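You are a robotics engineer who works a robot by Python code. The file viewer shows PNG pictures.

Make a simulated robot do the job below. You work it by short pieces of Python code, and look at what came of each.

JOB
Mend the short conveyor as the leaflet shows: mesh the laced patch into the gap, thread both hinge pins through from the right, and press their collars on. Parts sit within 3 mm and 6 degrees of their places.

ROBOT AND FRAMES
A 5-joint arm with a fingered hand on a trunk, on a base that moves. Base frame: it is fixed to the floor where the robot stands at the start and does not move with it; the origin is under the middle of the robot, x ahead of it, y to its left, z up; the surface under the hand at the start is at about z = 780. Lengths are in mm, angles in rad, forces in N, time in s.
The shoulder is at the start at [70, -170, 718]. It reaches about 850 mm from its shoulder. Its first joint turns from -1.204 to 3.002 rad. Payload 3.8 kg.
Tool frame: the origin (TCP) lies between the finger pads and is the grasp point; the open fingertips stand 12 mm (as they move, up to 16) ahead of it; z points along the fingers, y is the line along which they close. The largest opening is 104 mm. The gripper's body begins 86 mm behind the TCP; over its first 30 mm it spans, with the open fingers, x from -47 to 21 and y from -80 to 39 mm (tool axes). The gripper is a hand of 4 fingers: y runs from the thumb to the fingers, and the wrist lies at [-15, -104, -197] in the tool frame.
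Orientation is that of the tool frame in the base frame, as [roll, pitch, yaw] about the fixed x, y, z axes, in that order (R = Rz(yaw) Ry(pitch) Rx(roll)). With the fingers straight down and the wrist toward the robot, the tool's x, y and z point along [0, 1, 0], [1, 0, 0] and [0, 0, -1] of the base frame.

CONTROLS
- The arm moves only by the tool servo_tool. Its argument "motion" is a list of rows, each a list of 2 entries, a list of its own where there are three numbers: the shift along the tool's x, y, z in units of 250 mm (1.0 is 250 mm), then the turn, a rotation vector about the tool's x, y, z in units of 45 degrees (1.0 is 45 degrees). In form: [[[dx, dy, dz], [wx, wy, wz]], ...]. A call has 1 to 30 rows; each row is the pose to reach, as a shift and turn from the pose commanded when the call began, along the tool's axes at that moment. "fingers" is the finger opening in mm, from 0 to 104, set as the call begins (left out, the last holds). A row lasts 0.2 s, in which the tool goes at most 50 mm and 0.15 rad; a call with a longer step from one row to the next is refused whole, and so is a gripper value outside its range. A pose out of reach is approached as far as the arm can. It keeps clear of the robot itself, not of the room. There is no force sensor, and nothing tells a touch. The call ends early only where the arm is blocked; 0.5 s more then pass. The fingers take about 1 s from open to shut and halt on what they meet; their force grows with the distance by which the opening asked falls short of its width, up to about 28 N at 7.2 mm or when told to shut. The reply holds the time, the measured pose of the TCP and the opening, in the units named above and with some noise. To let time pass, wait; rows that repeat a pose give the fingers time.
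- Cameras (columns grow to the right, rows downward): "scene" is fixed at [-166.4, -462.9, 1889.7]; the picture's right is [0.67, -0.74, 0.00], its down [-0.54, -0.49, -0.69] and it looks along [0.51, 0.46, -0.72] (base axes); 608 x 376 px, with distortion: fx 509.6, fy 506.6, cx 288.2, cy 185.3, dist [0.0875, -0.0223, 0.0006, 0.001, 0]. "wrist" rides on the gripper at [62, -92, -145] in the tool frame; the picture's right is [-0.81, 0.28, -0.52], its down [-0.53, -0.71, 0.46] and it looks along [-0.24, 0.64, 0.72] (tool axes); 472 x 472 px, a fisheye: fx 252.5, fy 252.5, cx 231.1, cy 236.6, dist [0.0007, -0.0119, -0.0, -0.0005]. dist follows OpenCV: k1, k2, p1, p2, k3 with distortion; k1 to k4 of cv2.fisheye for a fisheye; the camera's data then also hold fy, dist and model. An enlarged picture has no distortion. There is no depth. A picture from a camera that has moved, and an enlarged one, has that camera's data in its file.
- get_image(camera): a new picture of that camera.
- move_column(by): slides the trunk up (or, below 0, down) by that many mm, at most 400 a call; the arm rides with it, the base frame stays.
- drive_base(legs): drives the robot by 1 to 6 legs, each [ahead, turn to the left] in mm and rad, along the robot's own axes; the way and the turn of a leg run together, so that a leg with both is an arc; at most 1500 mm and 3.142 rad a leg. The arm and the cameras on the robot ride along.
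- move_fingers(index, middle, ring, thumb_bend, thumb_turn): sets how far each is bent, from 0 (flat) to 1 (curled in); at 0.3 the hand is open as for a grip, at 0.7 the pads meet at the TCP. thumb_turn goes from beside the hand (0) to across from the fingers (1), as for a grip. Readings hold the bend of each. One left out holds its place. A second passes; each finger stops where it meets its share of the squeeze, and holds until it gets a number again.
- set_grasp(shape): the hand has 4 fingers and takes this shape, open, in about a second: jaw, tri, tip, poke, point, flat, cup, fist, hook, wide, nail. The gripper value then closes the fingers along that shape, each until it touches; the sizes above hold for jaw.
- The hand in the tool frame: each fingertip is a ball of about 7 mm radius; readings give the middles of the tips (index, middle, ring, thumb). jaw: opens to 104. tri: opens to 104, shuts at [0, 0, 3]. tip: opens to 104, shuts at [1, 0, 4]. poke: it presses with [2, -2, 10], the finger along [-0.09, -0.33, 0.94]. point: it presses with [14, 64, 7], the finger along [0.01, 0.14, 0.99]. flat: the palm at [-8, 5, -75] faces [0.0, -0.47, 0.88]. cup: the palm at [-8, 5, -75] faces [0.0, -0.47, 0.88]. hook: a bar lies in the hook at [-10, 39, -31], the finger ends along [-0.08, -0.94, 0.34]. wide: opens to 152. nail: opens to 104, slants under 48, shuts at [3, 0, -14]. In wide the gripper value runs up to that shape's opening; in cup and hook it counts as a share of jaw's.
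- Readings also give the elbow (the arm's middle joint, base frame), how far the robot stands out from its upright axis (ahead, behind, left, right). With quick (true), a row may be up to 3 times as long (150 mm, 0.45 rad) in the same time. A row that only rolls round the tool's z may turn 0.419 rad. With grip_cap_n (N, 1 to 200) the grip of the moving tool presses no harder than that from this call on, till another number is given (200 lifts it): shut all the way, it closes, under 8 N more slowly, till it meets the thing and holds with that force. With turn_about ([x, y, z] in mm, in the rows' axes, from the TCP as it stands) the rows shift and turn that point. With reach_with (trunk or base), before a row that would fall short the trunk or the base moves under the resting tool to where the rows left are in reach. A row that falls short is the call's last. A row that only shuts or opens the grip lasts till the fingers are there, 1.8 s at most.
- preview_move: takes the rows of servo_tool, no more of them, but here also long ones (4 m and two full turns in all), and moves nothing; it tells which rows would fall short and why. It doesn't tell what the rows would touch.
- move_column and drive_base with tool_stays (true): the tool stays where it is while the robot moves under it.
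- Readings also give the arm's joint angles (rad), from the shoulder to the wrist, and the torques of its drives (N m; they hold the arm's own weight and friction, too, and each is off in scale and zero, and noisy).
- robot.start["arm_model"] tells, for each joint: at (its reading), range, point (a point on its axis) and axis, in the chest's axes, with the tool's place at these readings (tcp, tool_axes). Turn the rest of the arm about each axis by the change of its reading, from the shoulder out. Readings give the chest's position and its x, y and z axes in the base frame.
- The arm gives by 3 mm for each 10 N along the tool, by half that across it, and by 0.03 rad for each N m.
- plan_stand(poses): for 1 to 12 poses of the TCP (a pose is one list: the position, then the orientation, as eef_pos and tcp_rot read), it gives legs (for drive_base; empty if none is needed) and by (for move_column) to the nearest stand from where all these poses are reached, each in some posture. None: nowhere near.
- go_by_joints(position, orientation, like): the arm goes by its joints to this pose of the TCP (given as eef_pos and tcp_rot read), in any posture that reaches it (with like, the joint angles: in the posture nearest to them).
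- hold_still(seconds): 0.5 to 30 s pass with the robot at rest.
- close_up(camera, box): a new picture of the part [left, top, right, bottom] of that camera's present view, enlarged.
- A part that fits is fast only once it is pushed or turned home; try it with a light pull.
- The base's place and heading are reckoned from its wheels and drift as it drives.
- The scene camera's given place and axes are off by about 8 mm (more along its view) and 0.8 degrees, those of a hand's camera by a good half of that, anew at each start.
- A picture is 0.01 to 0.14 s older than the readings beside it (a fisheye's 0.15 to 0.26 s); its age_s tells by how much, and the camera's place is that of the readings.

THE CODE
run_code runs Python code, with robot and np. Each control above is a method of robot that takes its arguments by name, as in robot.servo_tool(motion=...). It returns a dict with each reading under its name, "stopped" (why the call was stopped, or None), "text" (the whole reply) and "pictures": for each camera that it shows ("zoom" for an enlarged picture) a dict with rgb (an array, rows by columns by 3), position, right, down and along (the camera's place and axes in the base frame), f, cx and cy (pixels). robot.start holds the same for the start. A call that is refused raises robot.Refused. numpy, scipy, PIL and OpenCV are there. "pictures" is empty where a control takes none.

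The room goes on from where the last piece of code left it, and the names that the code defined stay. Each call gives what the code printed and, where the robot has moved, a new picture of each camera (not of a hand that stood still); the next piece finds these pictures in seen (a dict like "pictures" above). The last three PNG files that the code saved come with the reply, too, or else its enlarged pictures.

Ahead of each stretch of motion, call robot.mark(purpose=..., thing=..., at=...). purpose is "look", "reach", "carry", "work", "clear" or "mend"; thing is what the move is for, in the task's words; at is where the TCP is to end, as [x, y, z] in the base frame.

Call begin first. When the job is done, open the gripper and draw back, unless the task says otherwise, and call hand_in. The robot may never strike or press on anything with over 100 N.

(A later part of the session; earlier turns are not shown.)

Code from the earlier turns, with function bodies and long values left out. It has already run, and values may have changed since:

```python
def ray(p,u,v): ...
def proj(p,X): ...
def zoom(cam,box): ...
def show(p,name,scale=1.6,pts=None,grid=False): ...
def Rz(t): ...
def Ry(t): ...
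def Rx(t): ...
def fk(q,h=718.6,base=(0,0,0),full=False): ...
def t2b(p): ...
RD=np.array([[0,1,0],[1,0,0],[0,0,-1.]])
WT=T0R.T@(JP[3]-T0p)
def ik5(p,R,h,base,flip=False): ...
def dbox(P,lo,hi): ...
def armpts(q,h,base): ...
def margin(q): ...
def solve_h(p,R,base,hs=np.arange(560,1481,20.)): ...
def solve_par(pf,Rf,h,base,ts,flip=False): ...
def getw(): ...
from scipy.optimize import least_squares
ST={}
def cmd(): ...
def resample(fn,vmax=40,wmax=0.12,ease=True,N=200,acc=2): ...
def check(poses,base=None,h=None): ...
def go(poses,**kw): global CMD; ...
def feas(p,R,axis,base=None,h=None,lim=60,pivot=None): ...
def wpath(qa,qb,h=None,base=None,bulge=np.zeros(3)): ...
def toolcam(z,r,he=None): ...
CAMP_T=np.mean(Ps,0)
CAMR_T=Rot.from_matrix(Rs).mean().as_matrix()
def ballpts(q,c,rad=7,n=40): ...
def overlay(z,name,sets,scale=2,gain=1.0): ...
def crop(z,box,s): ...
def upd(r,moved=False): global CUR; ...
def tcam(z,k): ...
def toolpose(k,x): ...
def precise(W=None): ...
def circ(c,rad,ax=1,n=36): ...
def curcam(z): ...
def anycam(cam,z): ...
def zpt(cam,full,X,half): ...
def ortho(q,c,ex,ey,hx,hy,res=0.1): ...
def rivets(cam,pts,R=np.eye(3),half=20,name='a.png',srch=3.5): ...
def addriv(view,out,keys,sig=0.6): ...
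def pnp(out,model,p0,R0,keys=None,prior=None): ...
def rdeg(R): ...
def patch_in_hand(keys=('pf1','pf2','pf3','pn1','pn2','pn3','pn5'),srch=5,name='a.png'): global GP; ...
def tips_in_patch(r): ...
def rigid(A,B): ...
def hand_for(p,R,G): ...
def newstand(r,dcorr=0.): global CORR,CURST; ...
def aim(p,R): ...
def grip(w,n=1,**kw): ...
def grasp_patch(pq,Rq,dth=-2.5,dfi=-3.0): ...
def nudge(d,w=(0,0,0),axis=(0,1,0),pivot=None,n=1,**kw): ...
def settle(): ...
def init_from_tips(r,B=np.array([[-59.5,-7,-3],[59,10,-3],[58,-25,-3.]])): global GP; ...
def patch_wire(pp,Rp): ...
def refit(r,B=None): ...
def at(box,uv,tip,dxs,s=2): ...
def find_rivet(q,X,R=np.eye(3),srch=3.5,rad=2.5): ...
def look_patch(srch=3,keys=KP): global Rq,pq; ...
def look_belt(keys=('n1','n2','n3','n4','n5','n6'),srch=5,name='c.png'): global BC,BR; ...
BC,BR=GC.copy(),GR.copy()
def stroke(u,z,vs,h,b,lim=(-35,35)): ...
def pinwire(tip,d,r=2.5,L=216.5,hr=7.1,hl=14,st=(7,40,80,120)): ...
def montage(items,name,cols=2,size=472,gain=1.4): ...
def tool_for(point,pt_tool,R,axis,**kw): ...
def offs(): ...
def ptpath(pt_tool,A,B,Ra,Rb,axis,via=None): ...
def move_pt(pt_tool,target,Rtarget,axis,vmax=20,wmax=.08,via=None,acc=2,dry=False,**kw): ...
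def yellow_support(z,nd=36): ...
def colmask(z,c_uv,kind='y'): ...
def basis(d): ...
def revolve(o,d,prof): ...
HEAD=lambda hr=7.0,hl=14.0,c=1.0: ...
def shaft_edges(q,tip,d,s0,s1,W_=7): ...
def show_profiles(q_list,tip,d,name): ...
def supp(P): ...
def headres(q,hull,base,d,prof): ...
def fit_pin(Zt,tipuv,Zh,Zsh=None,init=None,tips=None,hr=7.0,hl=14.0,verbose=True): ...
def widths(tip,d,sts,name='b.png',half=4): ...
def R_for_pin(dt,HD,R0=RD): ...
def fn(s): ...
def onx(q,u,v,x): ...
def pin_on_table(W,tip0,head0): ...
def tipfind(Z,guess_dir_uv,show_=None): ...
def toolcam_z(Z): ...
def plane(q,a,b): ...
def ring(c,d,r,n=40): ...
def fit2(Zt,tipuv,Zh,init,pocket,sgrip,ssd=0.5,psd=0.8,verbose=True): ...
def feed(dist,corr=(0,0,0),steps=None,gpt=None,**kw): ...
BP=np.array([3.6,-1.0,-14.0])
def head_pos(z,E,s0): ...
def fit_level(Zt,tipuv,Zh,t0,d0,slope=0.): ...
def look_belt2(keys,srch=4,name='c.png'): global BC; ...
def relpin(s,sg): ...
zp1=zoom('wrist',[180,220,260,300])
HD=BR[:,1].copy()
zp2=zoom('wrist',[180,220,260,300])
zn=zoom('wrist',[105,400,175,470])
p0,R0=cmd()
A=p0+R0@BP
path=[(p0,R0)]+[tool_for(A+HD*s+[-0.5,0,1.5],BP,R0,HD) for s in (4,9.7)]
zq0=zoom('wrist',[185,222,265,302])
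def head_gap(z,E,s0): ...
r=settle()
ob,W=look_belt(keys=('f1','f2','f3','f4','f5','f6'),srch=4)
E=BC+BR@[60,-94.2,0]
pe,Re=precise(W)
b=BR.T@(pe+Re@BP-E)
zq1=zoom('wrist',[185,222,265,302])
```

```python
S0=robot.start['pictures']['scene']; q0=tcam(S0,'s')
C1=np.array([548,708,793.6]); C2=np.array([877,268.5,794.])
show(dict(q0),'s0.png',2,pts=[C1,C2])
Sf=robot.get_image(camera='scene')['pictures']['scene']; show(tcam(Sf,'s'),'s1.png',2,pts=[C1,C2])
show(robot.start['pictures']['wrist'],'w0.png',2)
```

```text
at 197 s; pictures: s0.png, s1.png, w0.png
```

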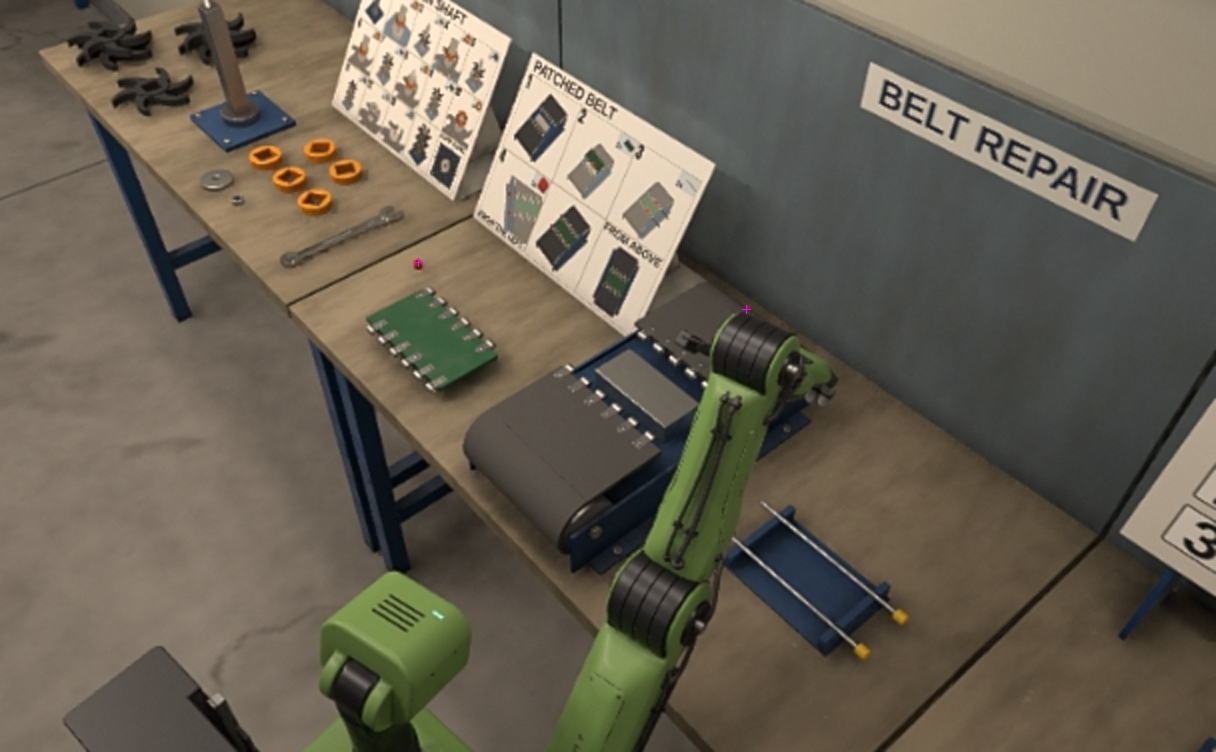

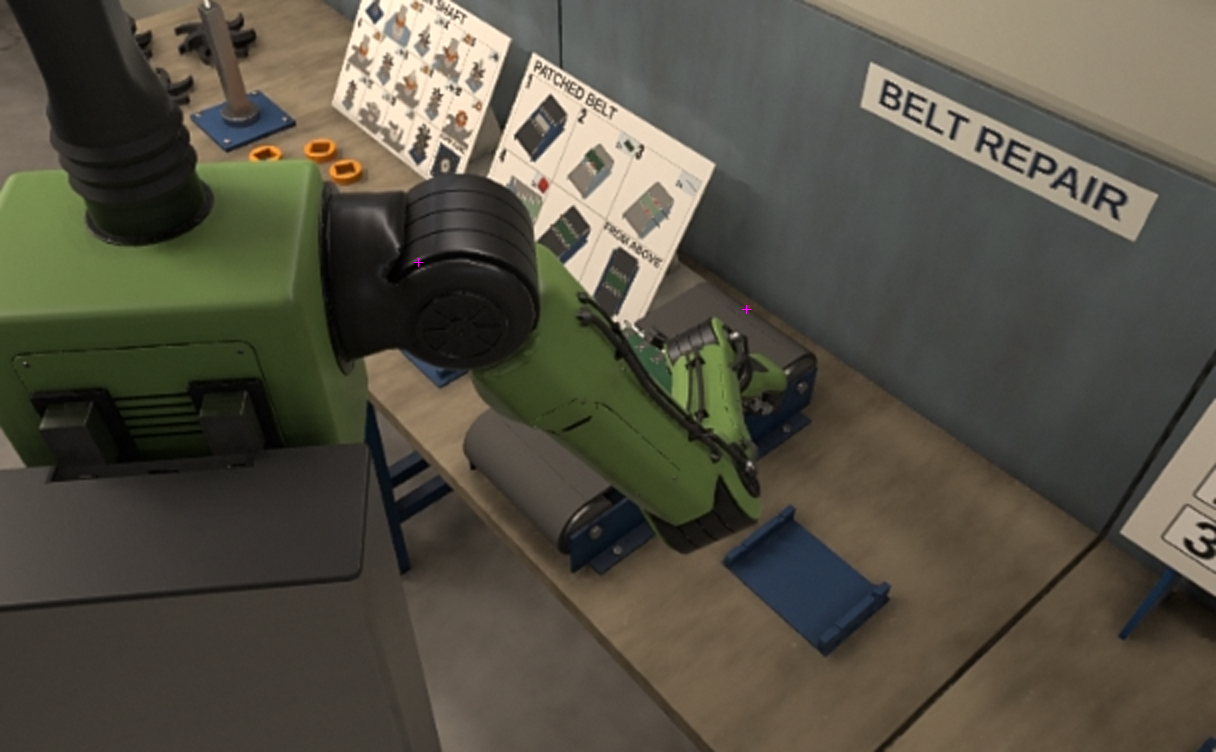

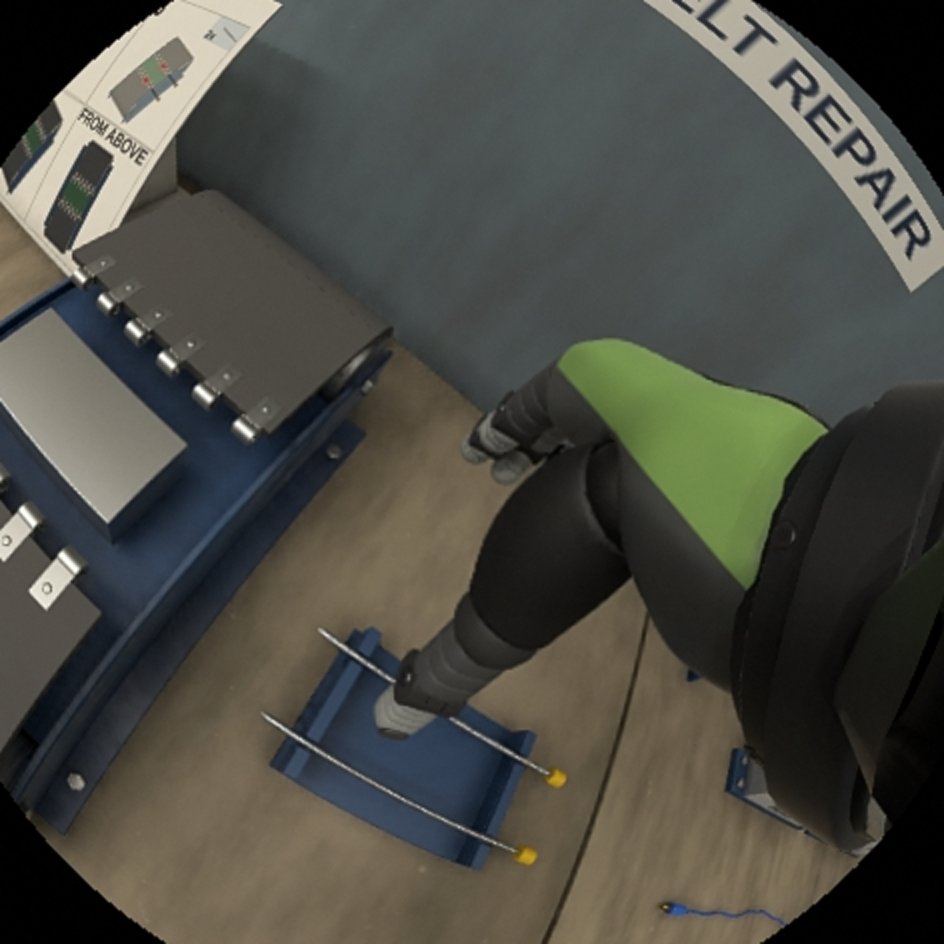

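```python
pe,Re=precise(); camp=pe+Re@CAMP_T
Zc=zpt('scene',Sf,camp,14); qc=tcam(Zc,'s'); overlay(Zc,'a.png',[(qc,ballpts(qc,camp,15),(255,0,255)),(qc,[camp],(0,255,0))],scale=1.5,gain=1.8)
Zc=zpt('scene',Sf,pe+Re@[0,-30,-100],50); qc=tcam(Zc,'s'); overlay(Zc,'b.png',[(qc,ballpts(qc,pe+Re@WT,45),(255,0,255))],scale=1.6,gain=1.5)
q0c=crop(q0,[320,140,440,215],1); show(q0c,'c.png',8)
Wn=getw()['pictures']['wrist']; qk=toolcam(Wn,None)
for nm,uv,xx in (('index DIP hub',(239,239),11),('thumb IP hub',(215,315),12)): print(nm,onx(qk,*uv,xx))
```

```text
index DIP hub [ 11.    20.62 -23.4 ]
thumb IP hub [ 12.   -41.76 -30.09]
at 197 s; pictures: a.png, b.png, c.png
```

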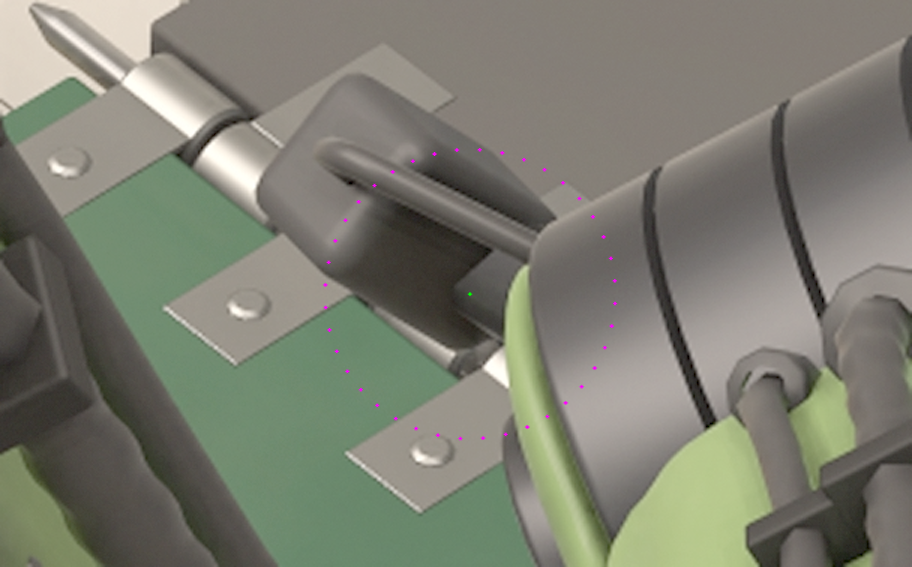

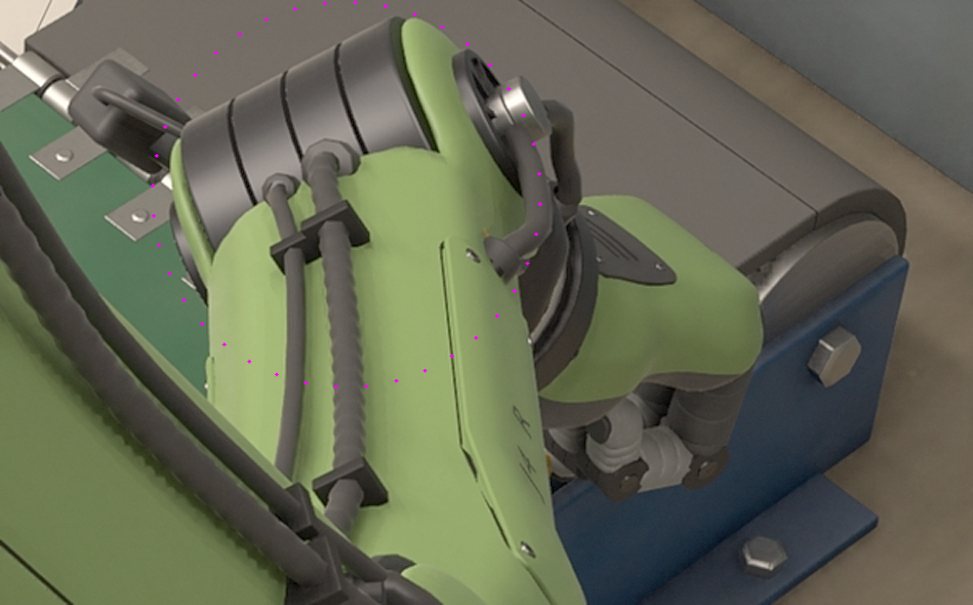

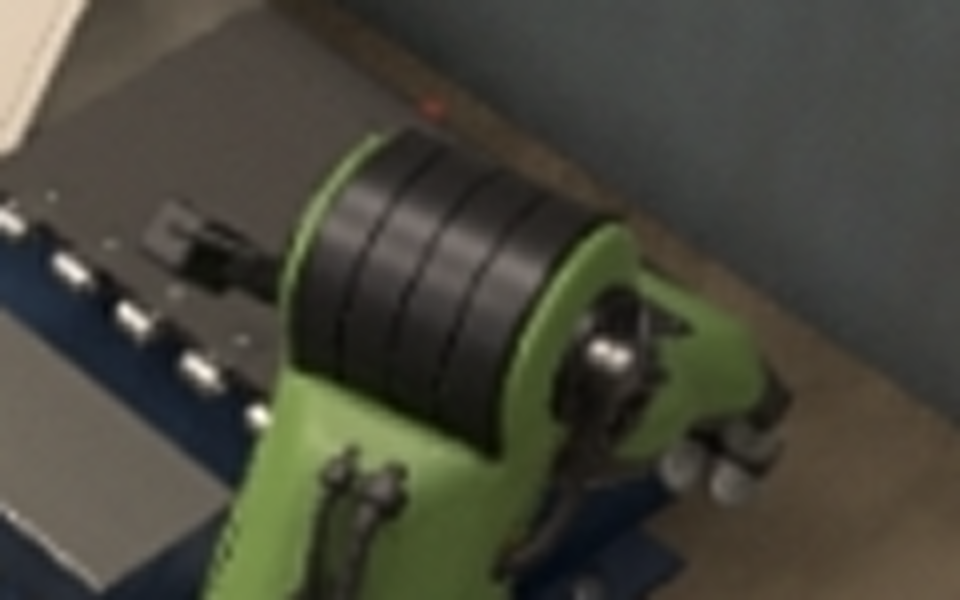

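```python
def seg(a,b,ra,rb,n):
    return [(np.array(a,float)*(1-t)+np.array(b,float)*t,ra*(1-t)+rb*t) for t in np.linspace(0,1,n)]
def handmodel(shape='tri',w=26):
    y=w/2+7; S=[]
    def finger(mcp,pip,dip,tip): return seg(mcp,pip,11,9,4)+seg(pip,dip,9,8,3)+seg(dip,tip,8,6.6,3)
    xi=8.5 if shape=='tri' else 1.5
    S+=finger((12,26,-80),(xi*.5+6,40+y*.45,-40),(xi+1,20+y*.9,-13),(xi,y,4))
    if shape=='tri': S+=finger((-11,28,-80),(-10,41+y*.45,-38),(-9,20+y*.9,-13),(-8.5,y,4))
    else: S+=finger((-11,28,-80),(-11,32,-36),(-10,6,-30),(-9,-4,-47))
    S+=finger((-35,25,-82),(-32,28,-40),(-28,2,-38),(-25,-7,-56))
    S+=seg((0,-y,3),(0,-y*.7-20,-22),7.6,10,4)+seg((0,-y*.7-20,-22),(0,-y*.3-48,-62),10,16,4)+seg((0,-y*.3-48,-62),(-2,-58,-110),16,22,4)
    for x in (-29,-12,5): S+=seg((x,20,-92),(x*.7-4,-50,-130),18,22,5)
    S+=seg((-15,-60,-140),(-15,-104,-197),36,45,4)
    al=CAMR_T[:,2]; S+=seg(CAMP_T,CAMP_T-al*22,11,13,3)+seg(CAMP_T-al*10,(10,-85,-165),8,8,4)
    return np.array([s[0] for s in S]),np.array([s[1] for s in S])
def denv2(P,table=True,parts=False):
    d={}
    if table: d['table']=dbox(P,[330,-1500,735],[913,2000,780.5])
    d['wall']=dbox(P,[912,-1500,0],[960,2000,1300])
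    du=np.maximum(np.maximum(396-P[:,0],P[:,0]-768),0); rr=np.hypot(du,P[:,2]-840)-51.6
    q=np.stack([rr,np.abs(P[:,1]-186)-103],1); d['belt']=np.linalg.norm(np.maximum(q,0),axis=1)+np.minimum(q.max(1),0)
    d['plate']=np.minimum(dbox(P,[352,295,780],[812,300,860.5]),dbox(P,[352,72,780],[812,77,860.5]))
    a=np.array([-260,160])/np.hypot(260,160); s=(P[:,0]-695)*a[0]+(P[:,2]-780)*a[1]; dl=1e9
    for lo,hi in ((338,750),(-800,-370),(800,1250)):
        q=np.stack([s,P[:,2]-1040,lo-P[:,1],P[:,1]-hi],1); dl=np.minimum(dl,np.linalg.norm(np.maximum(q,0),axis=1)+np.minimum(q.max(1),0))
    d['leaflet']=dl; d['riser']=dbox(P,[420,438,780],[487,617,805])
    return d if parts else np.min(list(d.values()),0)
HM={s:handmodel(s) for s in ('tri','tip')}
def hclear(p,R,shape='tri',skip_tips=True,parts=False):
    C,r=HM[shape]; P=p+C@R.T; d=denv2(P,parts=True)
    near=C[:,2]>-6
    d['table']=np.where(near,1e3,d['table'])
    o={k:float((v-r).min()) for k,v in d.items()}
    return o if parts else min(o.values())
res=[]
gp=np.array([877,268.5,789.5]); PT=np.array([0,0,3.6])
for yaw in range(0,360,10):
    for th in range(-45,46,5):
        for ph in range(-20,21,5):
            R=Rz(np.radians(yaw))@RD@Ry(np.radians(th))@Rx(np.radians(ph))
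            res.append((hclear(gp-R@PT,R,'tip'),hclear(gp-R@PT,R,'tri'),yaw,th,ph))
res=np.array(res); 
for x in res[np.argsort(-res[:,0])[:25]]: print(np.round(x,1))
print()
m=res[np.abs(res[:,4])<=5]
for x in m[np.argsort(-m[:,0])[:12]]: print(np.round(x,1))
```

```text
[ 11.5   7.9 100.  -15.    5. ]
[  8.8   8.8 100.  -15.    0. ]
[  8.2   4.7 100.  -15.   10. ]
[  7.9   7.1  90.  -20.    5. ]
[  7.2   5.2 100.  -20.   10. ]
[  6.9   6.9  90.  -15.   -5. ]
[  6.9   6.9 100.  -20.    0. ]
[  6.6   6.6 100.  -20.    5. ]
[  6.4   6.4  90.  -15.    0. ]
[  6.3   4.1 110.  -15.   15. ]
[  5.7   5.7 110.  -15.   10. ]
[  5.7   5.7  90.  -15.    5. ]
[  5.6   2.3 100.  -20.   15. ]
[  5.2   1.9 100.  -15.   15. ]
[  5.   5.  90. -20.   0.]
[  5.   5.  80. -20.   0.]
[  4.8   1.4 100.  -10.   15. ]
[  4.7   4.7  80.  -20.    5. ]
[  4.7   4.   90.  -20.   10. ]
[  4.7   4.   90.  -15.   10. ]
[  4.5   3.9 110.  -20.    0. ]
[  4.2   1.2 290.   15.   20. ]
[  4.1   4.   90.  -25.   10. ]
[  3.3   3.3 100.  -15.   -5. ]
[  3.1   3.1  80.  -15.   -5. ]

[ 11.5   7.9 100.  -15.    5. ]
[  8.8   8.8 100.  -15.    0. ]
[  7.9   7.1  90.  -20.    5. ]
[  6.9   6.9  90.  -15.   -5. ]
[  6.9   6.9 100.  -20.    0. ]
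[  6.6   6.6 100.  -20.    5. ]
[  6.4   6.4  90.  -15.    0. ]
[  5.7   5.7  90.  -15.    5. ]
[  5.   5.  90. -20.   0.]
[  5.   5.  80. -20.   0.]
[  4.7   4.7  80.  -20.    5. ]
[  4.5   3.9 110.  -20.    0. ]
at 197 s; pictures: none, as the robot has not moved
```

```python
import time
def bodyclear(base,h):
    Rb=Rz(base[2]); o=np.array([base[0],base[1],0])
    col=np.array([[x,y,z] for x in (-272,-180,-90) for y in (-125,0,125) for z in (760,850)])@Rb.T+o
    dc=np.minimum(denv2(col),1e3).min()
    dl=min(np.hypot(base[0]-368,base[1]-v)-28-315 for v in (-280,-380,690,810))
    return min(dc,dl)
def armclear(q,h,base):
    P,r=armpts(q,h,base); k=list(range(11))+list(range(14,19)); return float((denv2(P[k])-r[k]).min())
def Rpick(yaw,th,ph): return Rz(np.radians(yaw))@RD@Ry(np.radians(th))@Rx(np.radians(ph))
R2p=Rpick(100,-16,4); p2p=gp-R2p@PT; print(hclear(p2p,R2p,'tip',parts=True),p2p+R2p@WT)
t0=time.time(); cand=[]
for x in range(100,341,40):
  for y in range(-100,451,50):
    for hd in range(-90,151,15):
        b=(x,y,np.radians(hd)); bc=bodyclear(b,1300)
        if bc<20: continue
        for h,q in solve_h(p2p,R2p,b,np.arange(900,1481,58.)):
            if margin(q)>0.1 and armclear(q,h,b)>15: cand.append((x,y,hd,h,margin(q),armclear(q,h,b),bc,*q))
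print(time.time()-t0,len(cand))
np.set_printoptions(linewidth=160)
for c in cand: print(np.round(c,2))
```

```text
{'table': 13.680919851420867, 'wall': 12.361571289010726, 'belt': 12.101687837759329, 'plate': 15.325765696162264, 'leaflet': 12.41169199691592, 'riser': 373.0711929821409} [850.48 172.3  993.28]
0.9228487014770508 4
[ 140.    100.     90.   1252.3     0.24   16.48   65.     -0.91    1.29    0.77    0.66    0.99]
[ 180.    150.     75.   1249.08    0.21   16.48   52.55   -0.94    1.47    1.18    0.41    0.95]
[ 180.    150.     90.   1311.56    0.27   16.46   25.     -0.89    1.13    0.82    0.6     0.82]
[ 180.    350.     75.   1284.4     0.21   16.45   45.52   -0.95    1.16    0.73    0.86    0.65]
at 197 s; pictures: none, as the robot has not moved
```

```python
t0=time.time(); cand=[]
for x in range(100,341,20):
  for y in range(-100,451,25):
    for hd in range(-90,181,5):
        b=(x,y,np.radians(hd)); bc=bodyclear(b,1300)
        if bc<15: continue
        for h,q in solve_h(p2p,R2p,b,np.arange(900,1481,58.)):
            if margin(q)>0.1 and armclear(q,h,b)>10: cand.append((x,y,hd,h,margin(q),armclear(q,h,b),bc,*q))
print(time.time()-t0,len(cand))
cand=np.array(cand)
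for hd in np.unique(cand[:,2]):
    m=cand[cand[:,2]==hd]; print(hd,len(m),'x',m[:,0].min(),m[:,0].max(),'y',m[:,1].min(),m[:,1].max(),'h',m[:,3].min().round(),m[:,3].max().round(),'best',np.round(m[m[:,4].argmax()],2))
```

```text
12.53189468383789 95
60.0 1 x 140.0 140.0 y 375.0 375.0 h 1190.0 1190.0 best [ 140.    375.     60.   1190.21    0.19   16.47   45.86   -0.97    1.53    0.86    0.89    0.8 ]
65.0 5 x 140.0 180.0 y 300.0 400.0 h 1200.0 1256.0 best [ 180.    300.     65.   1250.95    0.19   16.47   74.75   -0.96    1.44    1.09    0.6     0.78]
70.0 11 x 120.0 220.0 y 150.0 375.0 h 1199.0 1309.0 best [ 220.    150.     70.   1248.32    0.21   16.48   23.32   -0.94    1.54    1.4     0.24    0.95]
75.0 13 x 160.0 200.0 y 150.0 375.0 h 1249.0 1307.0 best [ 180.    150.     75.   1249.08    0.21   16.48   52.55   -0.94    1.47    1.18    0.41    0.95]
80.0 21 x 120.0 200.0 y 100.0 350.0 h 1224.0 1321.0 best [ 180.    350.     80.   1291.01    0.23   16.45   42.53   -0.92    1.07    0.58    0.96    0.63]
85.0 15 x 120.0 180.0 y 50.0 325.0 h 1232.0 1307.0 best [ 180.    325.     85.   1300.67    0.26   16.45   33.32   -0.89    1.01    0.49    0.99    0.64]
90.0 17 x 100.0 180.0 y 25.0 250.0 h 1189.0 1312.0 best [ 160.    250.     90.   1293.64    0.28   16.46   45.     -0.87    1.04    0.48    0.93    0.73]
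95.0 12 x 120.0 160.0 y 25.0 200.0 h 1206.0 1302.0 best [ 160.    200.     95.   1300.29    0.31   16.46   21.77   -0.85    1.01    0.45    0.91    0.77]
at 197 s; pictures: none, as the robot has not moved
```

```python
def Rplace(a,rho):
    """tool orientation with the collar's up axis a (tool frame) along +v; rho=0: fingers side toward +u, 90: fingers side down (wrist up)"""
    a=np.array(a,float)/np.linalg.norm(a); y=np.array([0,1.,0]); y=y-a*(a@y); y/=np.linalg.norm(y); M=np.stack([y,a,np.cross(y,a)],1)
    return Ry(rho)@M.T
def place_opts(a,u,b,hs,v=308,shape='tip'):
    out=[]; P=np.array([u,v,888.])
    for h in hs:
        for t,q in solve_par(lambda t:P-Rplace(a,t)@PT,lambda t:Rplace(a,t),h,b,np.radians(np.arange(-60,241,15.))):
            R=Rplace(a,t); c=min(armclear(q,h,b),hclear(P+[0,8,0]-R@PT,R,shape)+20)
            if margin(q)>0.08 and c>12: out.append((h,np.degrees(t),margin(q),c,*q))
    return np.array(out)
a2=R2p.T@[0,0,1.]; print(a2)
for b_ in ((180,150,75),(180,300,65),(180,350,80),(160,250,90),(140,100,90),(140,375,60)):
    b=(b_[0],b_[1],np.radians(b_[2]))
    for u in (521,641):
        o=place_opts(a2,u,b,np.arange(1000,1481,80.)); print(b_,u); print(np.round(o,2))
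```

```text
[-0.28 -0.07 -0.96]
(180, 150, 75) 521
[]
(180, 150, 75) 641
[]
(180, 300, 65) 521
[]
(180, 300, 65) 641
[]
(180, 350, 80) 521
[[1480.    103.17    0.1    29.62   -0.33    0.28    1.33   -1.9    -0.62]]
(180, 350, 80) 641
[[1480.     92.19    0.27   29.24   -0.2     0.45    1.05   -1.73   -0.6 ]]
(160, 250, 90) 521
[[1480.     89.92    0.09   29.21   -0.17    0.32    1.14   -1.92   -0.39]]
(160, 250, 90) 641
[[1480.     83.61    0.33   29.2    -0.02    0.48    0.76   -1.68   -0.47]]
(140, 100, 90) 521
[]
(140, 100, 90) 641
[[1400.    101.73    0.18   29.55    0.45    0.54    0.46   -1.82   -0.87]]
(140, 375, 60) 521
[]
(140, 375, 60) 641
[]
at 197 s; pictures: none, as the robot has not moved
```

```python
t0=time.time(); rows_=[]
for x in (140,160,180,195):
  for y in (250,280,310,340,370):
    for hd in (70,75,80,85,90):
        b=(x,y,np.radians(hd)); bc=bodyclear(b,1300)
        if bc<15: continue
        s=[(margin(q),h,q[2]) for h,q in solve_h(p2p,R2p,b,np.arange(1120,1400,10.)) if armclear(q,h,b)>10]
        if not s: continue
        o=place_opts(a2,641,b,[1457,1484],v=300)
        if not len(o): continue
        k=o[:,2].argmax(); rows_.append((x,y,hd,bc,*max(s),*o[k,:3]))
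print(time.time()-t0)
for r_ in rows_: print(np.round(r_,2))
```

```text
2.953460454940796
[ 140.    250.     75.     92.55    0.21 1240.69    0.85 1457.    117.08    0.25]
[ 140.    250.     80.     82.53    0.22 1254.81    0.73 1457.    100.59    0.23]
[ 140.    250.     85.     73.32    0.25 1263.09    0.58 1484.     94.93    0.41]
[ 140.    250.     90.     65.      0.27 1263.03    0.4  1484.     83.93    0.42]
[ 140.    280.     75.     92.55    0.21 1242.75    0.78 1457.    108.49    0.21]
[ 140.    280.     80.     82.53    0.22 1253.62    0.65 1484.    101.38    0.38]
[ 140.    280.     85.     73.32    0.25 1257.57    0.49 1484.     89.67    0.39]
[ 140.    310.     70.    100.15    0.2  1228.13    0.82 1457.    118.29    0.19]
[ 140.    310.     75.     92.55    0.21 1241.19    0.7  1484.    109.18    0.36]
[ 140.    310.     80.     82.53    0.23 1248.14    0.56 1484.     96.07    0.37]
[ 140.    310.     85.     73.32    0.25 1246.4     0.38 1484.     85.65    0.39]
[ 140.    340.     70.     74.71    0.19 1225.98    0.74 1484.    119.84    0.36]
[ 140.    340.     75.     74.71    0.21 1235.37    0.61 1484.    103.2     0.36]
[ 140.    340.     80.     74.71    0.23 1237.27    0.46 1484.     91.89    0.38]
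[ 140.    370.     70.     49.92    0.19 1219.48    0.65 1484.    111.6     0.35]
[ 140.    370.     75.     49.92    0.21 1224.2     0.51 1484.     98.57    0.37]
[ 140.    370.     80.     49.92    0.23 1218.93    0.34 1484.     88.39    0.4 ]
[ 160.    250.     75.     72.55    0.21 1262.91    0.92 1457.    114.07    0.17]
[ 160.    250.     80.     62.53    0.22 1278.66    0.8  1484.    106.15    0.34]
[ 160.    250.     85.     53.32    0.25 1289.57    0.65 1484.     93.74    0.34]
[ 160.    250.     90.     45.      0.28 1293.64    0.48 1484.     83.37    0.35]
[ 160.    280.     70.     83.32    0.2  1248.9     0.97 1457.    124.73    0.15]
[ 160.    280.     75.     72.55    0.21 1266.21    0.85 1484.    114.35    0.32]
[ 160.    280.     80.     62.53    0.23 1279.11    0.72 1484.    100.38    0.31]
[ 160.    280.     85.     53.32    0.25 1286.32    0.57 1484.     89.45    0.33]
[ 160.    280.     90.     45.      0.29 1285.06    0.38 1484.     79.81    0.35]
[ 160.    310.     70.     83.32    0.19 1251.71    0.9  1457.    116.82    0.14]
[ 160.    310.     75.     72.55    0.21 1266.27    0.78 1484.    107.85    0.29]
[ 160.    310.     80.     62.53    0.23 1275.8     0.64 1484.     95.95    0.31]
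[ 160.    310.     85.     53.32    0.26 1278.42    0.47 1484.     85.92    0.34]
[ 160.    310.     90.     45.      0.23 1269.87    0.26 1484.     76.86    0.36]
[ 160.    340.     70.     64.14    0.19 1251.22    0.82 1484.    116.79    0.28]
[ 160.    340.     75.     64.14    0.21 1262.62    0.69 1484.    102.96    0.3 ]
[ 160.    340.     80.     62.53    0.23 1268.03    0.54 1484.     92.23    0.33]
[ 160.    370.     70.     38.66    0.19 1246.95    0.73 1484.    110.85    0.29]
[ 160.    370.     75.     38.66    0.21 1254.53    0.59 1484.     98.84    0.33]
[ 160.    370.     80.     38.66    0.23 1254.55    0.43 1484.     89.03    0.36]
[ 180.    250.     70.     63.32    0.2  1261.61    1.1  1457.    132.06    0.15]
[ 180.    250.     75.     52.55    0.21 1282.22    0.99 1457.    113.21    0.12]
[ 180.    250.     80.     42.53    0.23 1299.41    0.87 1484.    104.99    0.27]
[ 180.    250.     85.     33.32    0.25 1312.46    0.72 1484.     93.58    0.28]
[ 180.    250.     90.     25.      0.29 1319.72    0.55 1484.     83.53    0.29]
[ 180.    280.     70.     63.32    0.19 1268.26    1.04 1457.    122.79    0.1 ]
[ 180.    280.     75.     52.55    0.21 1286.59    0.92 1484.    112.8     0.25]
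[ 180.    280.     80.     42.53    0.23 1301.17    0.79 1484.    100.33    0.26]
[ 180.    280.     85.     33.32    0.26 1310.94    0.63 1484.     89.84    0.28]
[ 180.    280.     90.     25.      0.29 1313.57    0.45 1484.     80.37    0.3 ]
[ 180.    310.     70.     63.32    0.19 1272.13    0.96 1484.    122.36    0.23]
[ 180.    310.     75.     52.55    0.21 1287.94    0.84 1484.    107.68    0.25]
[ 180.    310.     80.     42.53    0.23 1299.52    0.7  1484.     96.43    0.27]
[ 180.    310.     85.     33.32    0.26 1305.28    0.54 1484.     86.65    0.29]
[ 180.    340.     70.     54.3     0.19 1272.94    0.89 1484.    116.07    0.23]
[ 180.    340.     75.     52.55    0.21 1285.91    0.76 1484.    103.37    0.26]
[ 180.    340.     80.     42.53    0.23 1293.89    0.61 1484.     93.03    0.29]
[ 180.    340.     85.     33.32    0.26 1294.64    0.43 1484.     83.9     0.31]
[ 180.    370.     70.     28.14    0.19 1270.33    0.8  1484.    110.98    0.25]
[ 180.    370.     75.     28.14    0.2  1279.97    0.67 1484.     99.59    0.29]
[ 180.    370.     80.     28.14    0.23 1283.5     0.51 1484.     90.06    0.32]
[ 195.    250.     70.     48.32    0.2  1273.95    1.15 1457.    129.14    0.08]
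[ 195.    250.     75.     37.55    0.21 1295.15    1.04 1484.    118.26    0.24]
[ 195.    250.     80.     27.53    0.23 1313.34    0.91 1484.    104.85    0.23]
[ 195.    250.     85.     18.32    0.26 1327.84    0.77 1484.     93.86    0.24]
[ 195.    280.     70.     48.32    0.19 1281.2     1.08 1484.    129.1     0.23]
[ 195.    280.     75.     37.55    0.21 1300.23    0.97 1484.    112.55    0.21]
[ 195.    280.     80.     27.53    0.23 1315.96    0.83 1484.    100.67    0.23]
[ 195.    280.     85.     18.32    0.26 1327.36    0.68 1484.     90.43    0.25]
[ 195.    310.     70.     48.32    0.19 1285.77    1.01 1484.    121.58    0.19]
[ 195.    310.     75.     37.55    0.21 1302.43    0.89 1484.    107.98    0.21]
[ 195.    310.     80.     27.53    0.23 1315.31    0.75 1484.     97.06    0.24]
[ 195.    310.     85.     18.32    0.26 1323.04    0.58 1484.     87.45    0.26]
[ 195.    340.     70.     47.42    0.19 1287.43    0.93 1484.    116.14    0.2 ]
[ 195.    340.     75.     37.55    0.2  1301.41    0.81 1484.    103.98    0.23]
[ 195.    340.     80.     27.53    0.23 1310.99    0.66 1484.     93.87    0.26]
[ 195.    340.     85.     18.32    0.27 1314.18    0.48 1484.     84.85    0.29]
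[ 195.    370.     70.     20.77    0.18 1285.85    0.85 1484.    111.46    0.22]
[ 195.    370.     75.     20.77    0.2  1296.75    0.72 1484.    100.41    0.26]
[ 195.    370.     80.     20.77    0.23 1302.29    0.56 1484.     91.04    0.29]
[ 195.    370.     85.     18.32    0.27 1299.62    0.37 1484.     82.62    0.32]
at 197 s; pictures: none, as the robot has not moved
```

```python
bS=(140,311,np.radians(76.3)); g1=np.array([548.3,708,789.5])
for h in (1457,1484):
  print('h',h)
  for th in range(-45,46,15):
    s=[(np.degrees(t),margin(q),hclear(g1-Rpick(np.degrees(t),th,0)@PT,Rpick(np.degrees(t),th,0),'tip'),*q) for t,q in solve_par(lambda t:g1-Rpick(np.degrees(t),th,0)@PT,lambda t:Rpick(np.degrees(t),th,0),h,bS,np.radians(np.arange(-180,181,10.))) if margin(q)>0.1]
    a=Rpick(0,th,0).T@[0,0,1.]
    o=place_opts(a,521,bS,[h],v=303)
    print(th,'pick',[np.round(x,2).tolist() for x in s]); print('    place',np.round(o[:,1:],2).tolist() if len(o) else None)
```

```text
h 1457
-45 pick [[112.63, 0.57, 10.97, 0.01, 0.17, 0.97, -0.02, -0.82]]
    place [[119.48, 0.18, 27.64, -0.46, 0.33, 1.73, -1.83, -1.13]]
-30 pick [[99.1, 0.59, 14.13, 0.04, 0.18, 1.05, -0.3, -0.51]]
    place None
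-15 pick [[79.78, 0.6, 16.39, 0.09, 0.2, 1.05, -0.48, -0.1]]
    place None
0 pick [[57.37, 0.63, 17.07, 0.1, 0.22, 1.04, -0.53, 0.38]]
    place None
15 pick [[38.98, 0.64, 16.48, 0.06, 0.24, 1.03, -0.45, 0.81]]
    place None
30 pick [[28.09, 0.65, 14.75, 0.02, 0.25, 0.98, -0.22, 1.12]]
    place None
45 pick [[22.53, 0.65, 8.2, 0.04, 0.25, 0.78, 0.13, 1.33]]
    place [[23.08, 0.17, 35.27, -0.54, 0.47, 1.82, -1.84, 1.05]]
h 1484
-45 pick [[112.45, 0.56, 10.97, 0.1, 0.16, 0.73, 0.13, -0.84]]
    place [[120.98, 0.26, 27.85, -0.42, 0.31, 1.61, -1.75, -1.15]]
-30 pick [[99.3, 0.57, 14.13, 0.11, 0.17, 0.84, -0.17, -0.53]]
    place [[114.56, 0.17, 27.31, -0.29, 0.31, 1.41, -1.84, -0.96]]
-15 pick [[80.3, 0.59, 16.39, 0.16, 0.19, 0.85, -0.35, -0.12]]
    place [[103.17, 0.13, 26.59, -0.18, 0.31, 1.22, -1.88, -0.69]]
0 pick [[58.07, 0.61, 17.07, 0.17, 0.21, 0.84, -0.4, 0.35]]
    place [[84.53, 0.13, 26.36, -0.14, 0.34, 1.14, -1.88, -0.3]]
15 pick [[39.54, 0.63, 16.48, 0.13, 0.23, 0.83, -0.31, 0.78]]
    place [[60.54, 0.12, 27.82, -0.21, 0.37, 1.27, -1.88, 0.18]]
30 pick [[28.21, 0.63, 14.75, 0.11, 0.23, 0.74, -0.07, 1.09]]
    place [[39.38, 0.15, 31.19, -0.34, 0.41, 1.49, -1.86, 0.64]]
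45 pick []
    place [[25.18, 0.25, 34.72, -0.5, 0.44, 1.7, -1.75, 1.01]]
at 197 s; pictures: none, as the robot has not moved
```

```python
TH1=-40
def pick1(z,h,b,th=TH1,g=g1):
    P=np.array([g[0],g[1],z])
    s=[(t,q) for t,q in solve_par(lambda t:P-Rpick(np.degrees(t),th,0)@PT,lambda t:Rpick(np.degrees(t),th,0),h,b,np.radians(np.arange(40,181,10.))) if margin(q)>0.05]
    return s[0]
for z_ in (789.5,830,900,965):
    t,q=pick1(z_,1480,bS); print(z_,np.degrees(t),q,margin(q))
t,qH=pick1(965,1480,bS)
pH,RH=fk(qH,ST['h'],ST['base']); print('carry pose now',pH,hclear(pH,RH,'tip',parts=True))
# along the drive
def arc(b,L,T,s):
    a=T*s; d=L*s*np.sinc(a/2/np.pi); return (b[0]+d*np.cos(b[2]+a/2),b[1]+d*np.sin(b[2]+a/2),b[2]+a)
b0=ST['base']; ch=np.array(bS[:2])-np.array(b0[:2]); T=2*(np.arctan2(ch[1],ch[0])-b0[2]); L=np.linalg.norm(ch)/np.sinc(T/2/np.pi); print(L,np.degrees(T),arc(b0,L,T,1))
for s in np.linspace(0,1,6):
    b=arc(b0,L,T,s); p,R=fk(qH,ST['h'],b); print(np.round(p),round(hclear(p,R,'tip')),round(armclear(qH,ST['h'],b)),round(bodyclear(b,1457)))
print(ST['q'])
```

```text
789.5 108.71931777140219 [ 0.08  0.16  0.82 -0.   -0.74] 0.5643245569007166
830 108.70366577231059 [-0.02  0.18  1.12 -0.2  -0.71] 0.586238405852914
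900 108.13721026237391 [-0.12  0.23  1.49 -0.47 -0.66] 0.6285085783860913
965 106.97665610373491 [-0.16  0.27  1.75 -0.7  -0.61] 0.672628284218378
carry pose now [522.26 221.44 945.21] {'table': 165.062720368506, 'wall': 379.70973605528206, 'belt': 42.98493687488387, 'plate': 90.21896701156437, 'leaflet': 242.02102337716104, 'riser': 225.1314045246801}
341.70763223779943 21.411500228007228 (np.float64(139.99999999999997), np.float64(311.0), np.float64(1.3293905758267361))
[522. 221. 945.] 43 169 121
[542. 317. 945.] 44 169 131
[554. 414. 945.] 104 170 156
[559. 512. 945.] 147 175 151
[557. 609. 945.] 146 176 118
[547. 706. 945.] 162 176 90
[-0.03  0.56  1.3  -0.94  1.1 ]
at 197 s; pictures: none, as the robot has not moved
```

```python
robot.mark(purpose='work',thing='second hinge pin',at=[float(x) for x in t2b(ST['p']+HD*3)])
r=feed(0,(0,0,0),[1.5,2.8],gpt=BP); r=settle()
ob,W=look_belt(keys=('f1','f2','f3','f4','f5','f6'),srch=4); E=BC+BR@[60,-94.2,0]
zq2=zoom('wrist',[185,222,265,302]); print('far head',head_gap(zq2,E,-5))
p0,R0=cmd(); qa,_=ik5(p0,R0,ST['h'],ST['base'])
f1=feas(p0+[0,-4,32],R0,(0,1,0)); qb=f1[3]
w2=wpath(qb,qH,bulge=np.array([0,0,38.]))
def fn(s):
    if s<0.15:
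        f=feas(p0+np.array([0,-4,32])*s/0.15,R0,(0,1,0)); return f[0],f[1]
    return w2((s-0.15)/0.85)
path=resample(fn,30,0.13,N=120,acc=2); check(path)
for p,R in path: print(np.round(p),round(hclear(p,R,'tip')))
```

```text
rows 2 max res 0.0000 min margin 0.96 min clear 56
t 197.3 at [641.24  70.74 875.3 ] err [1.69 4.3  0.82] rot err [ 0.17 -0.09  0.03] gap 9.5
pnp res [0.03 0.04 0.04 0.06 0.02 0.04]
far head (array([-5.64, -0.1 , -0.28]), 24)
rows 17 max res 0.0001 min margin 0.67 min clear 63
[640.  66. 882.] 8
[640.  63. 899.] 12
[637.  71. 914.] 15
[632.  84. 925.] 21
[626.  96. 934.] 30
[620. 109. 943.] 38
[613. 121. 951.] 46
[606. 133. 958.] 53
[598. 146. 964.] 59
[589. 158. 968.] 63
[579. 170. 971.] 66
[569. 182. 972.] 67
[558. 193. 970.] 66
[546. 204. 965.] 61
[534. 214. 956.] 54
[526. 219. 949.] 47
[522. 221. 945.] 43
at 198 s; pictures: scene, wrist, c.png
```

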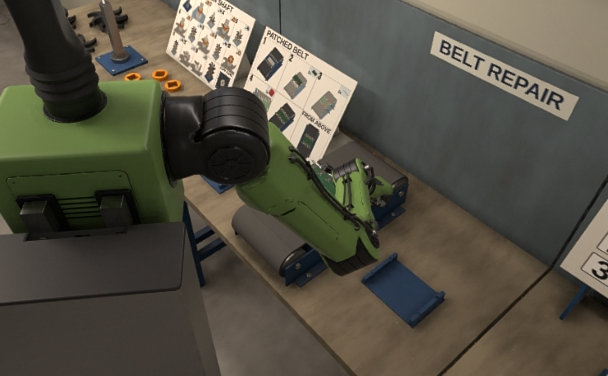

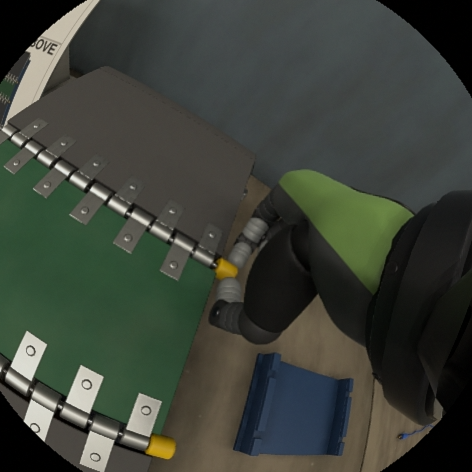

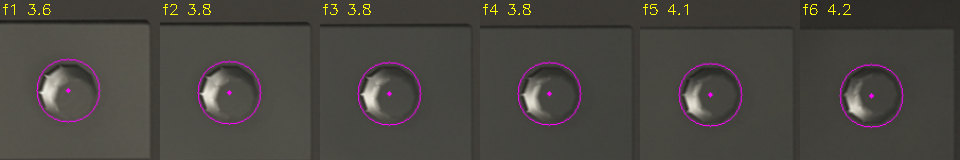

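```python
robot.mark(purpose='clear',thing='second hinge pin',at=[float(x) for x in t2b(path[-1][0])])
r=go([(p0,R0)]+path,fingers=28); r=robot.set_grasp(shape='tip'); upd(r); print(r['fingertips'])
W=getw()['pictures']['wrist']; show(W,'w.png',2)
```

```text
t 202.7 at [522.91 225.96 945.  ] err [ 0.53  4.6  -0.28] rot err [ 0.51 -0.13  0.07] gap 27.2
[[-0.5, 58.1, 1.9], [-9.3, -3.8, -47.5], [-24.4, -6.6, -55.9], [0.6, -59.3, 1.6]]
at 204 s; pictures: scene, wrist, w.png
```

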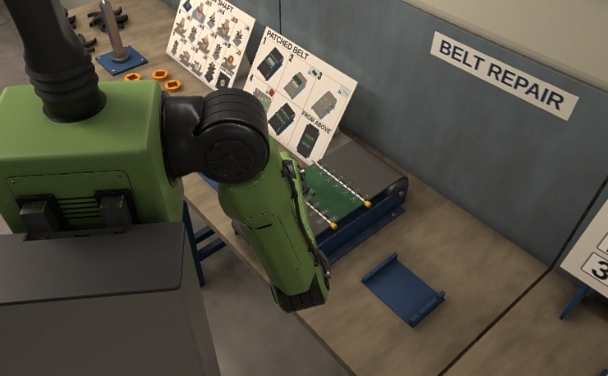

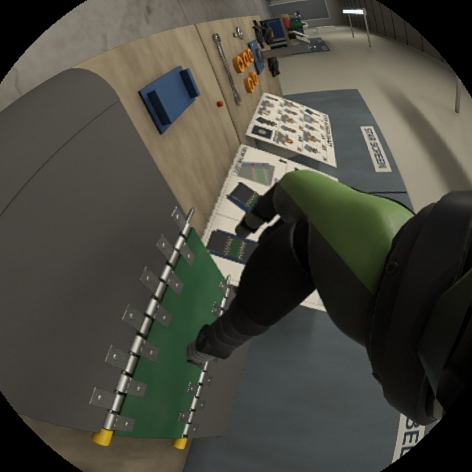

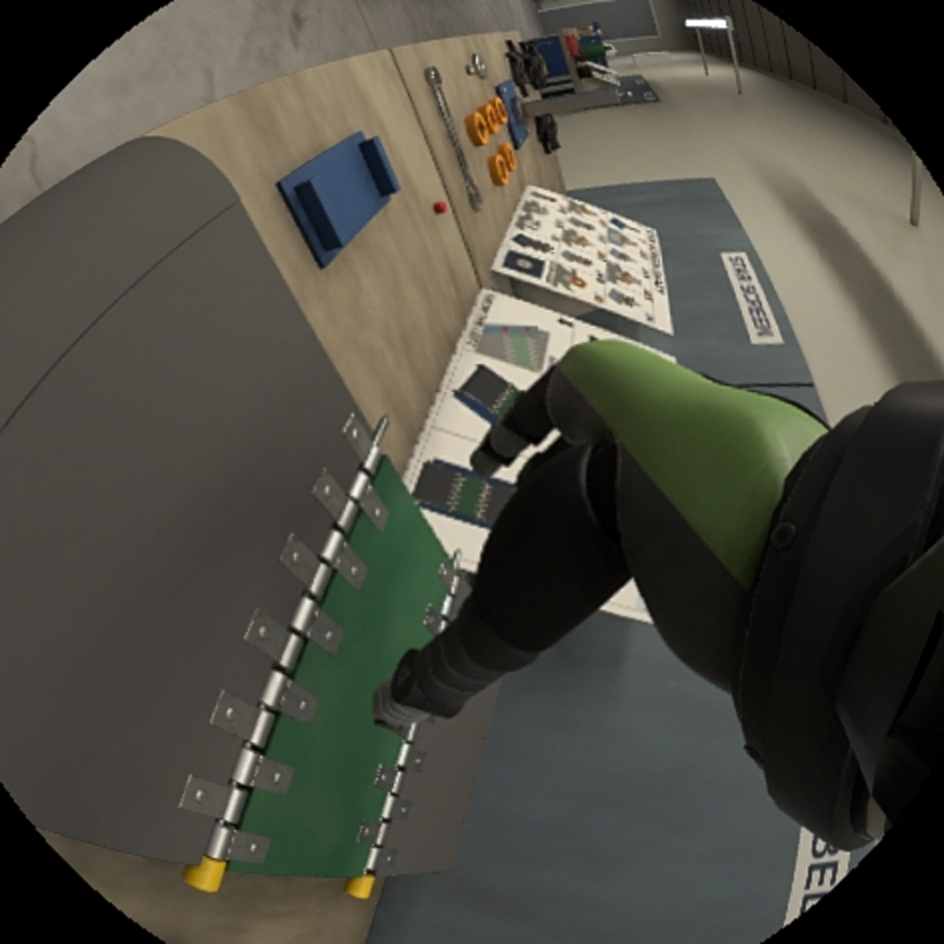

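```python
q=curcam(W)
for nm,uv in (('far lamp a',(343,11)),('far lamp b',(363,12)),('far arm end a',(353,37)),('far arm end b',(370,46)),('near arm end',(457,112)),('near arm mid',(458,80))):
    o,d=ray(q,*uv); print(nm,np.round(d,3),'at z=1800',np.round(o+d*(1800-o[2])/d[2]))
z=zoom('wrist',[420,50,472,130]); show(z,'z.png',1.5)
ob,W=look_belt(keys=('n1','n2','n3','n4','n5','n6'),srch=5); print(BC,rdeg(BR))
```

```text
far lamp a [0.01 0.99 0.15] at z=1800 [ 409. 5211. 1800.]
far lamp b [0.01 0.97 0.22] at z=1800 [ 415. 3574. 1800.]
far arm end a [0.11 0.98 0.17] at z=1800 [ 891. 4748. 1800.]
far arm end b [0.14 0.96 0.22] at z=1800 [ 882. 3549. 1800.]
near arm end [0.33 0.8  0.5 ] at z=1800 [ 882. 1386. 1800.]
near arm mid [0.22 0.83 0.52] at z=1800 [ 699. 1395. 1800.]
pnp res [0.03 0.02 0.01 0.05 0.04 0.03]
[579.39 187.7  888.8 ] [ 0.05  0.07 -0.34]
at 204 s; pictures: z.png, c.png
```

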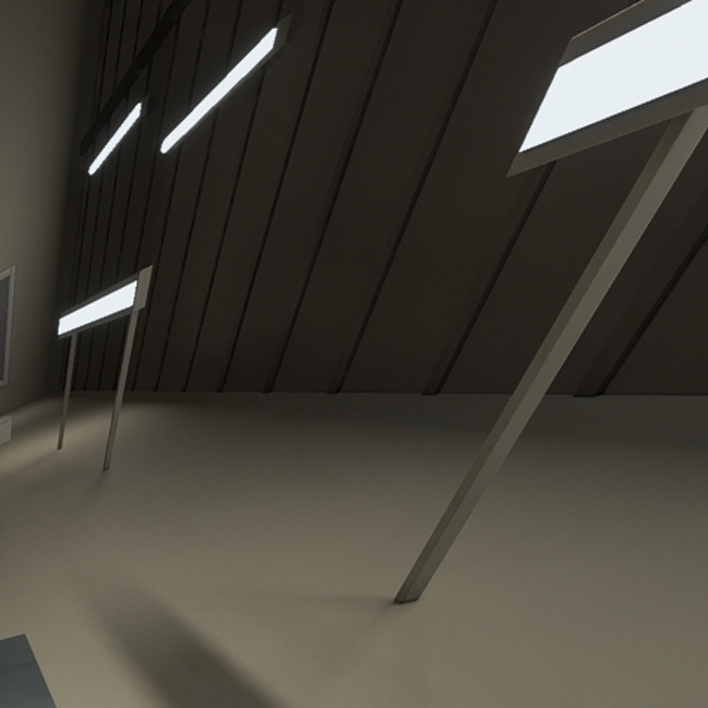

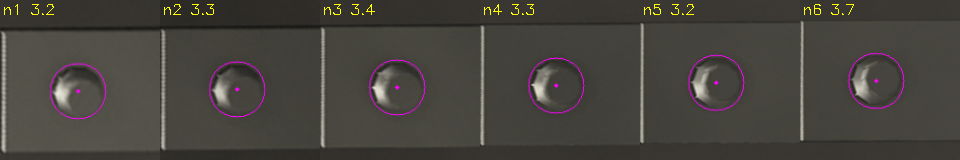

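```python
b0=ST['base']; ch=np.array(bS[:2])-np.array(b0[:2]); T=2*(np.arctan2(ch[1],ch[0])-b0[2]); L=np.linalg.norm(ch)/np.sinc(T/2/np.pi)
robot.mark(purpose='reach',thing='collar',at=[float(x) for x in t2b(g1)])
r=robot.drive_base(legs=[[float(L),float(T/0.985)]]); print(r['text'])
newstand(r,-0.0125*T); print(ST['base'],np.degrees(ST['base'][2]),ST['h'],ST['p'])
```

```text
time_s: 206.3
eef_pos: [635.9, 633.2, 945.2]
tcp_rot: [3.129, 0.698, -2.986]
finger_gap: 104.1
shape: tip
bend: [0.3, 0.93, 0.95, 0.3, 0.97]
fingertips: [[-0.5, 58.1, 1.9], [-9.3, -3.8, -47.5], [-24.4, -6.6, -55.9], [-0.3, -59.1, 2.0]]
joint angles: [-0.15, 0.271, 0.0, 1.749, 0.0, -0.702, -0.604]
joint torques: [5.72, 5.43, -0.17, 7.43, 0.02, 0.59, 0.06]
elbow: [442.3, 238.0, 1129.9]
trunk travel left (down, up): [-909.0, 31.0]
robot x, y, heading: [185.7, 289.3, 1.205]
stands out: [548.0, 272.0, 309.0, 344.0]
chest position: [181.9, 289.9, 1457.0]
chest axes: [[0.3613, 0.9325, -0.0011], [-0.9325, 0.3613, 0.0], [0.0004, 0.001, 1.0]]
(np.float64(140.25451693727197), np.float64(314.18347431640314), np.float64(1.3300667055323314)) 76.20720869787225 1457.4 [546.35 713.   945.2 ]
at 206 s; pictures: scene, wrist
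```

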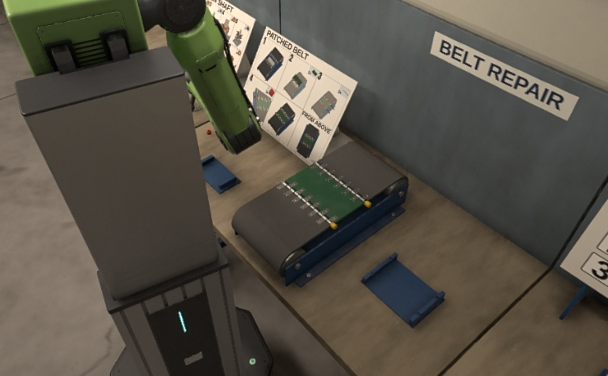

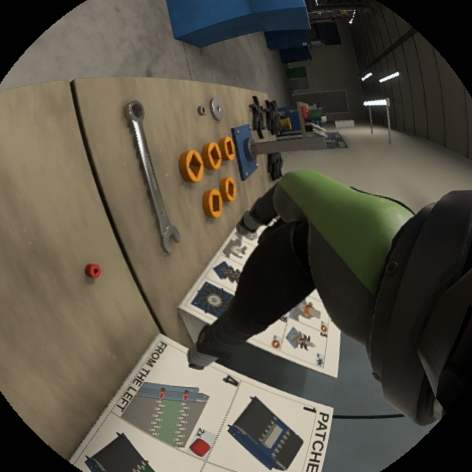

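```python
r=settle(); W=getw()['pictures']['wrist']
za=zoom('wrist',[110,365,225,470]); show(za,'a.png',2)
zc=zoom('wrist',[79,257,107,285]); show(zc,'b.png',1.5)
zs=zoom('scene',[270,155,390,235]); show(zs,'c.png',1.8)
```

```text
at 207 s; pictures: scene, wrist, a.png, b.png, c.png
```

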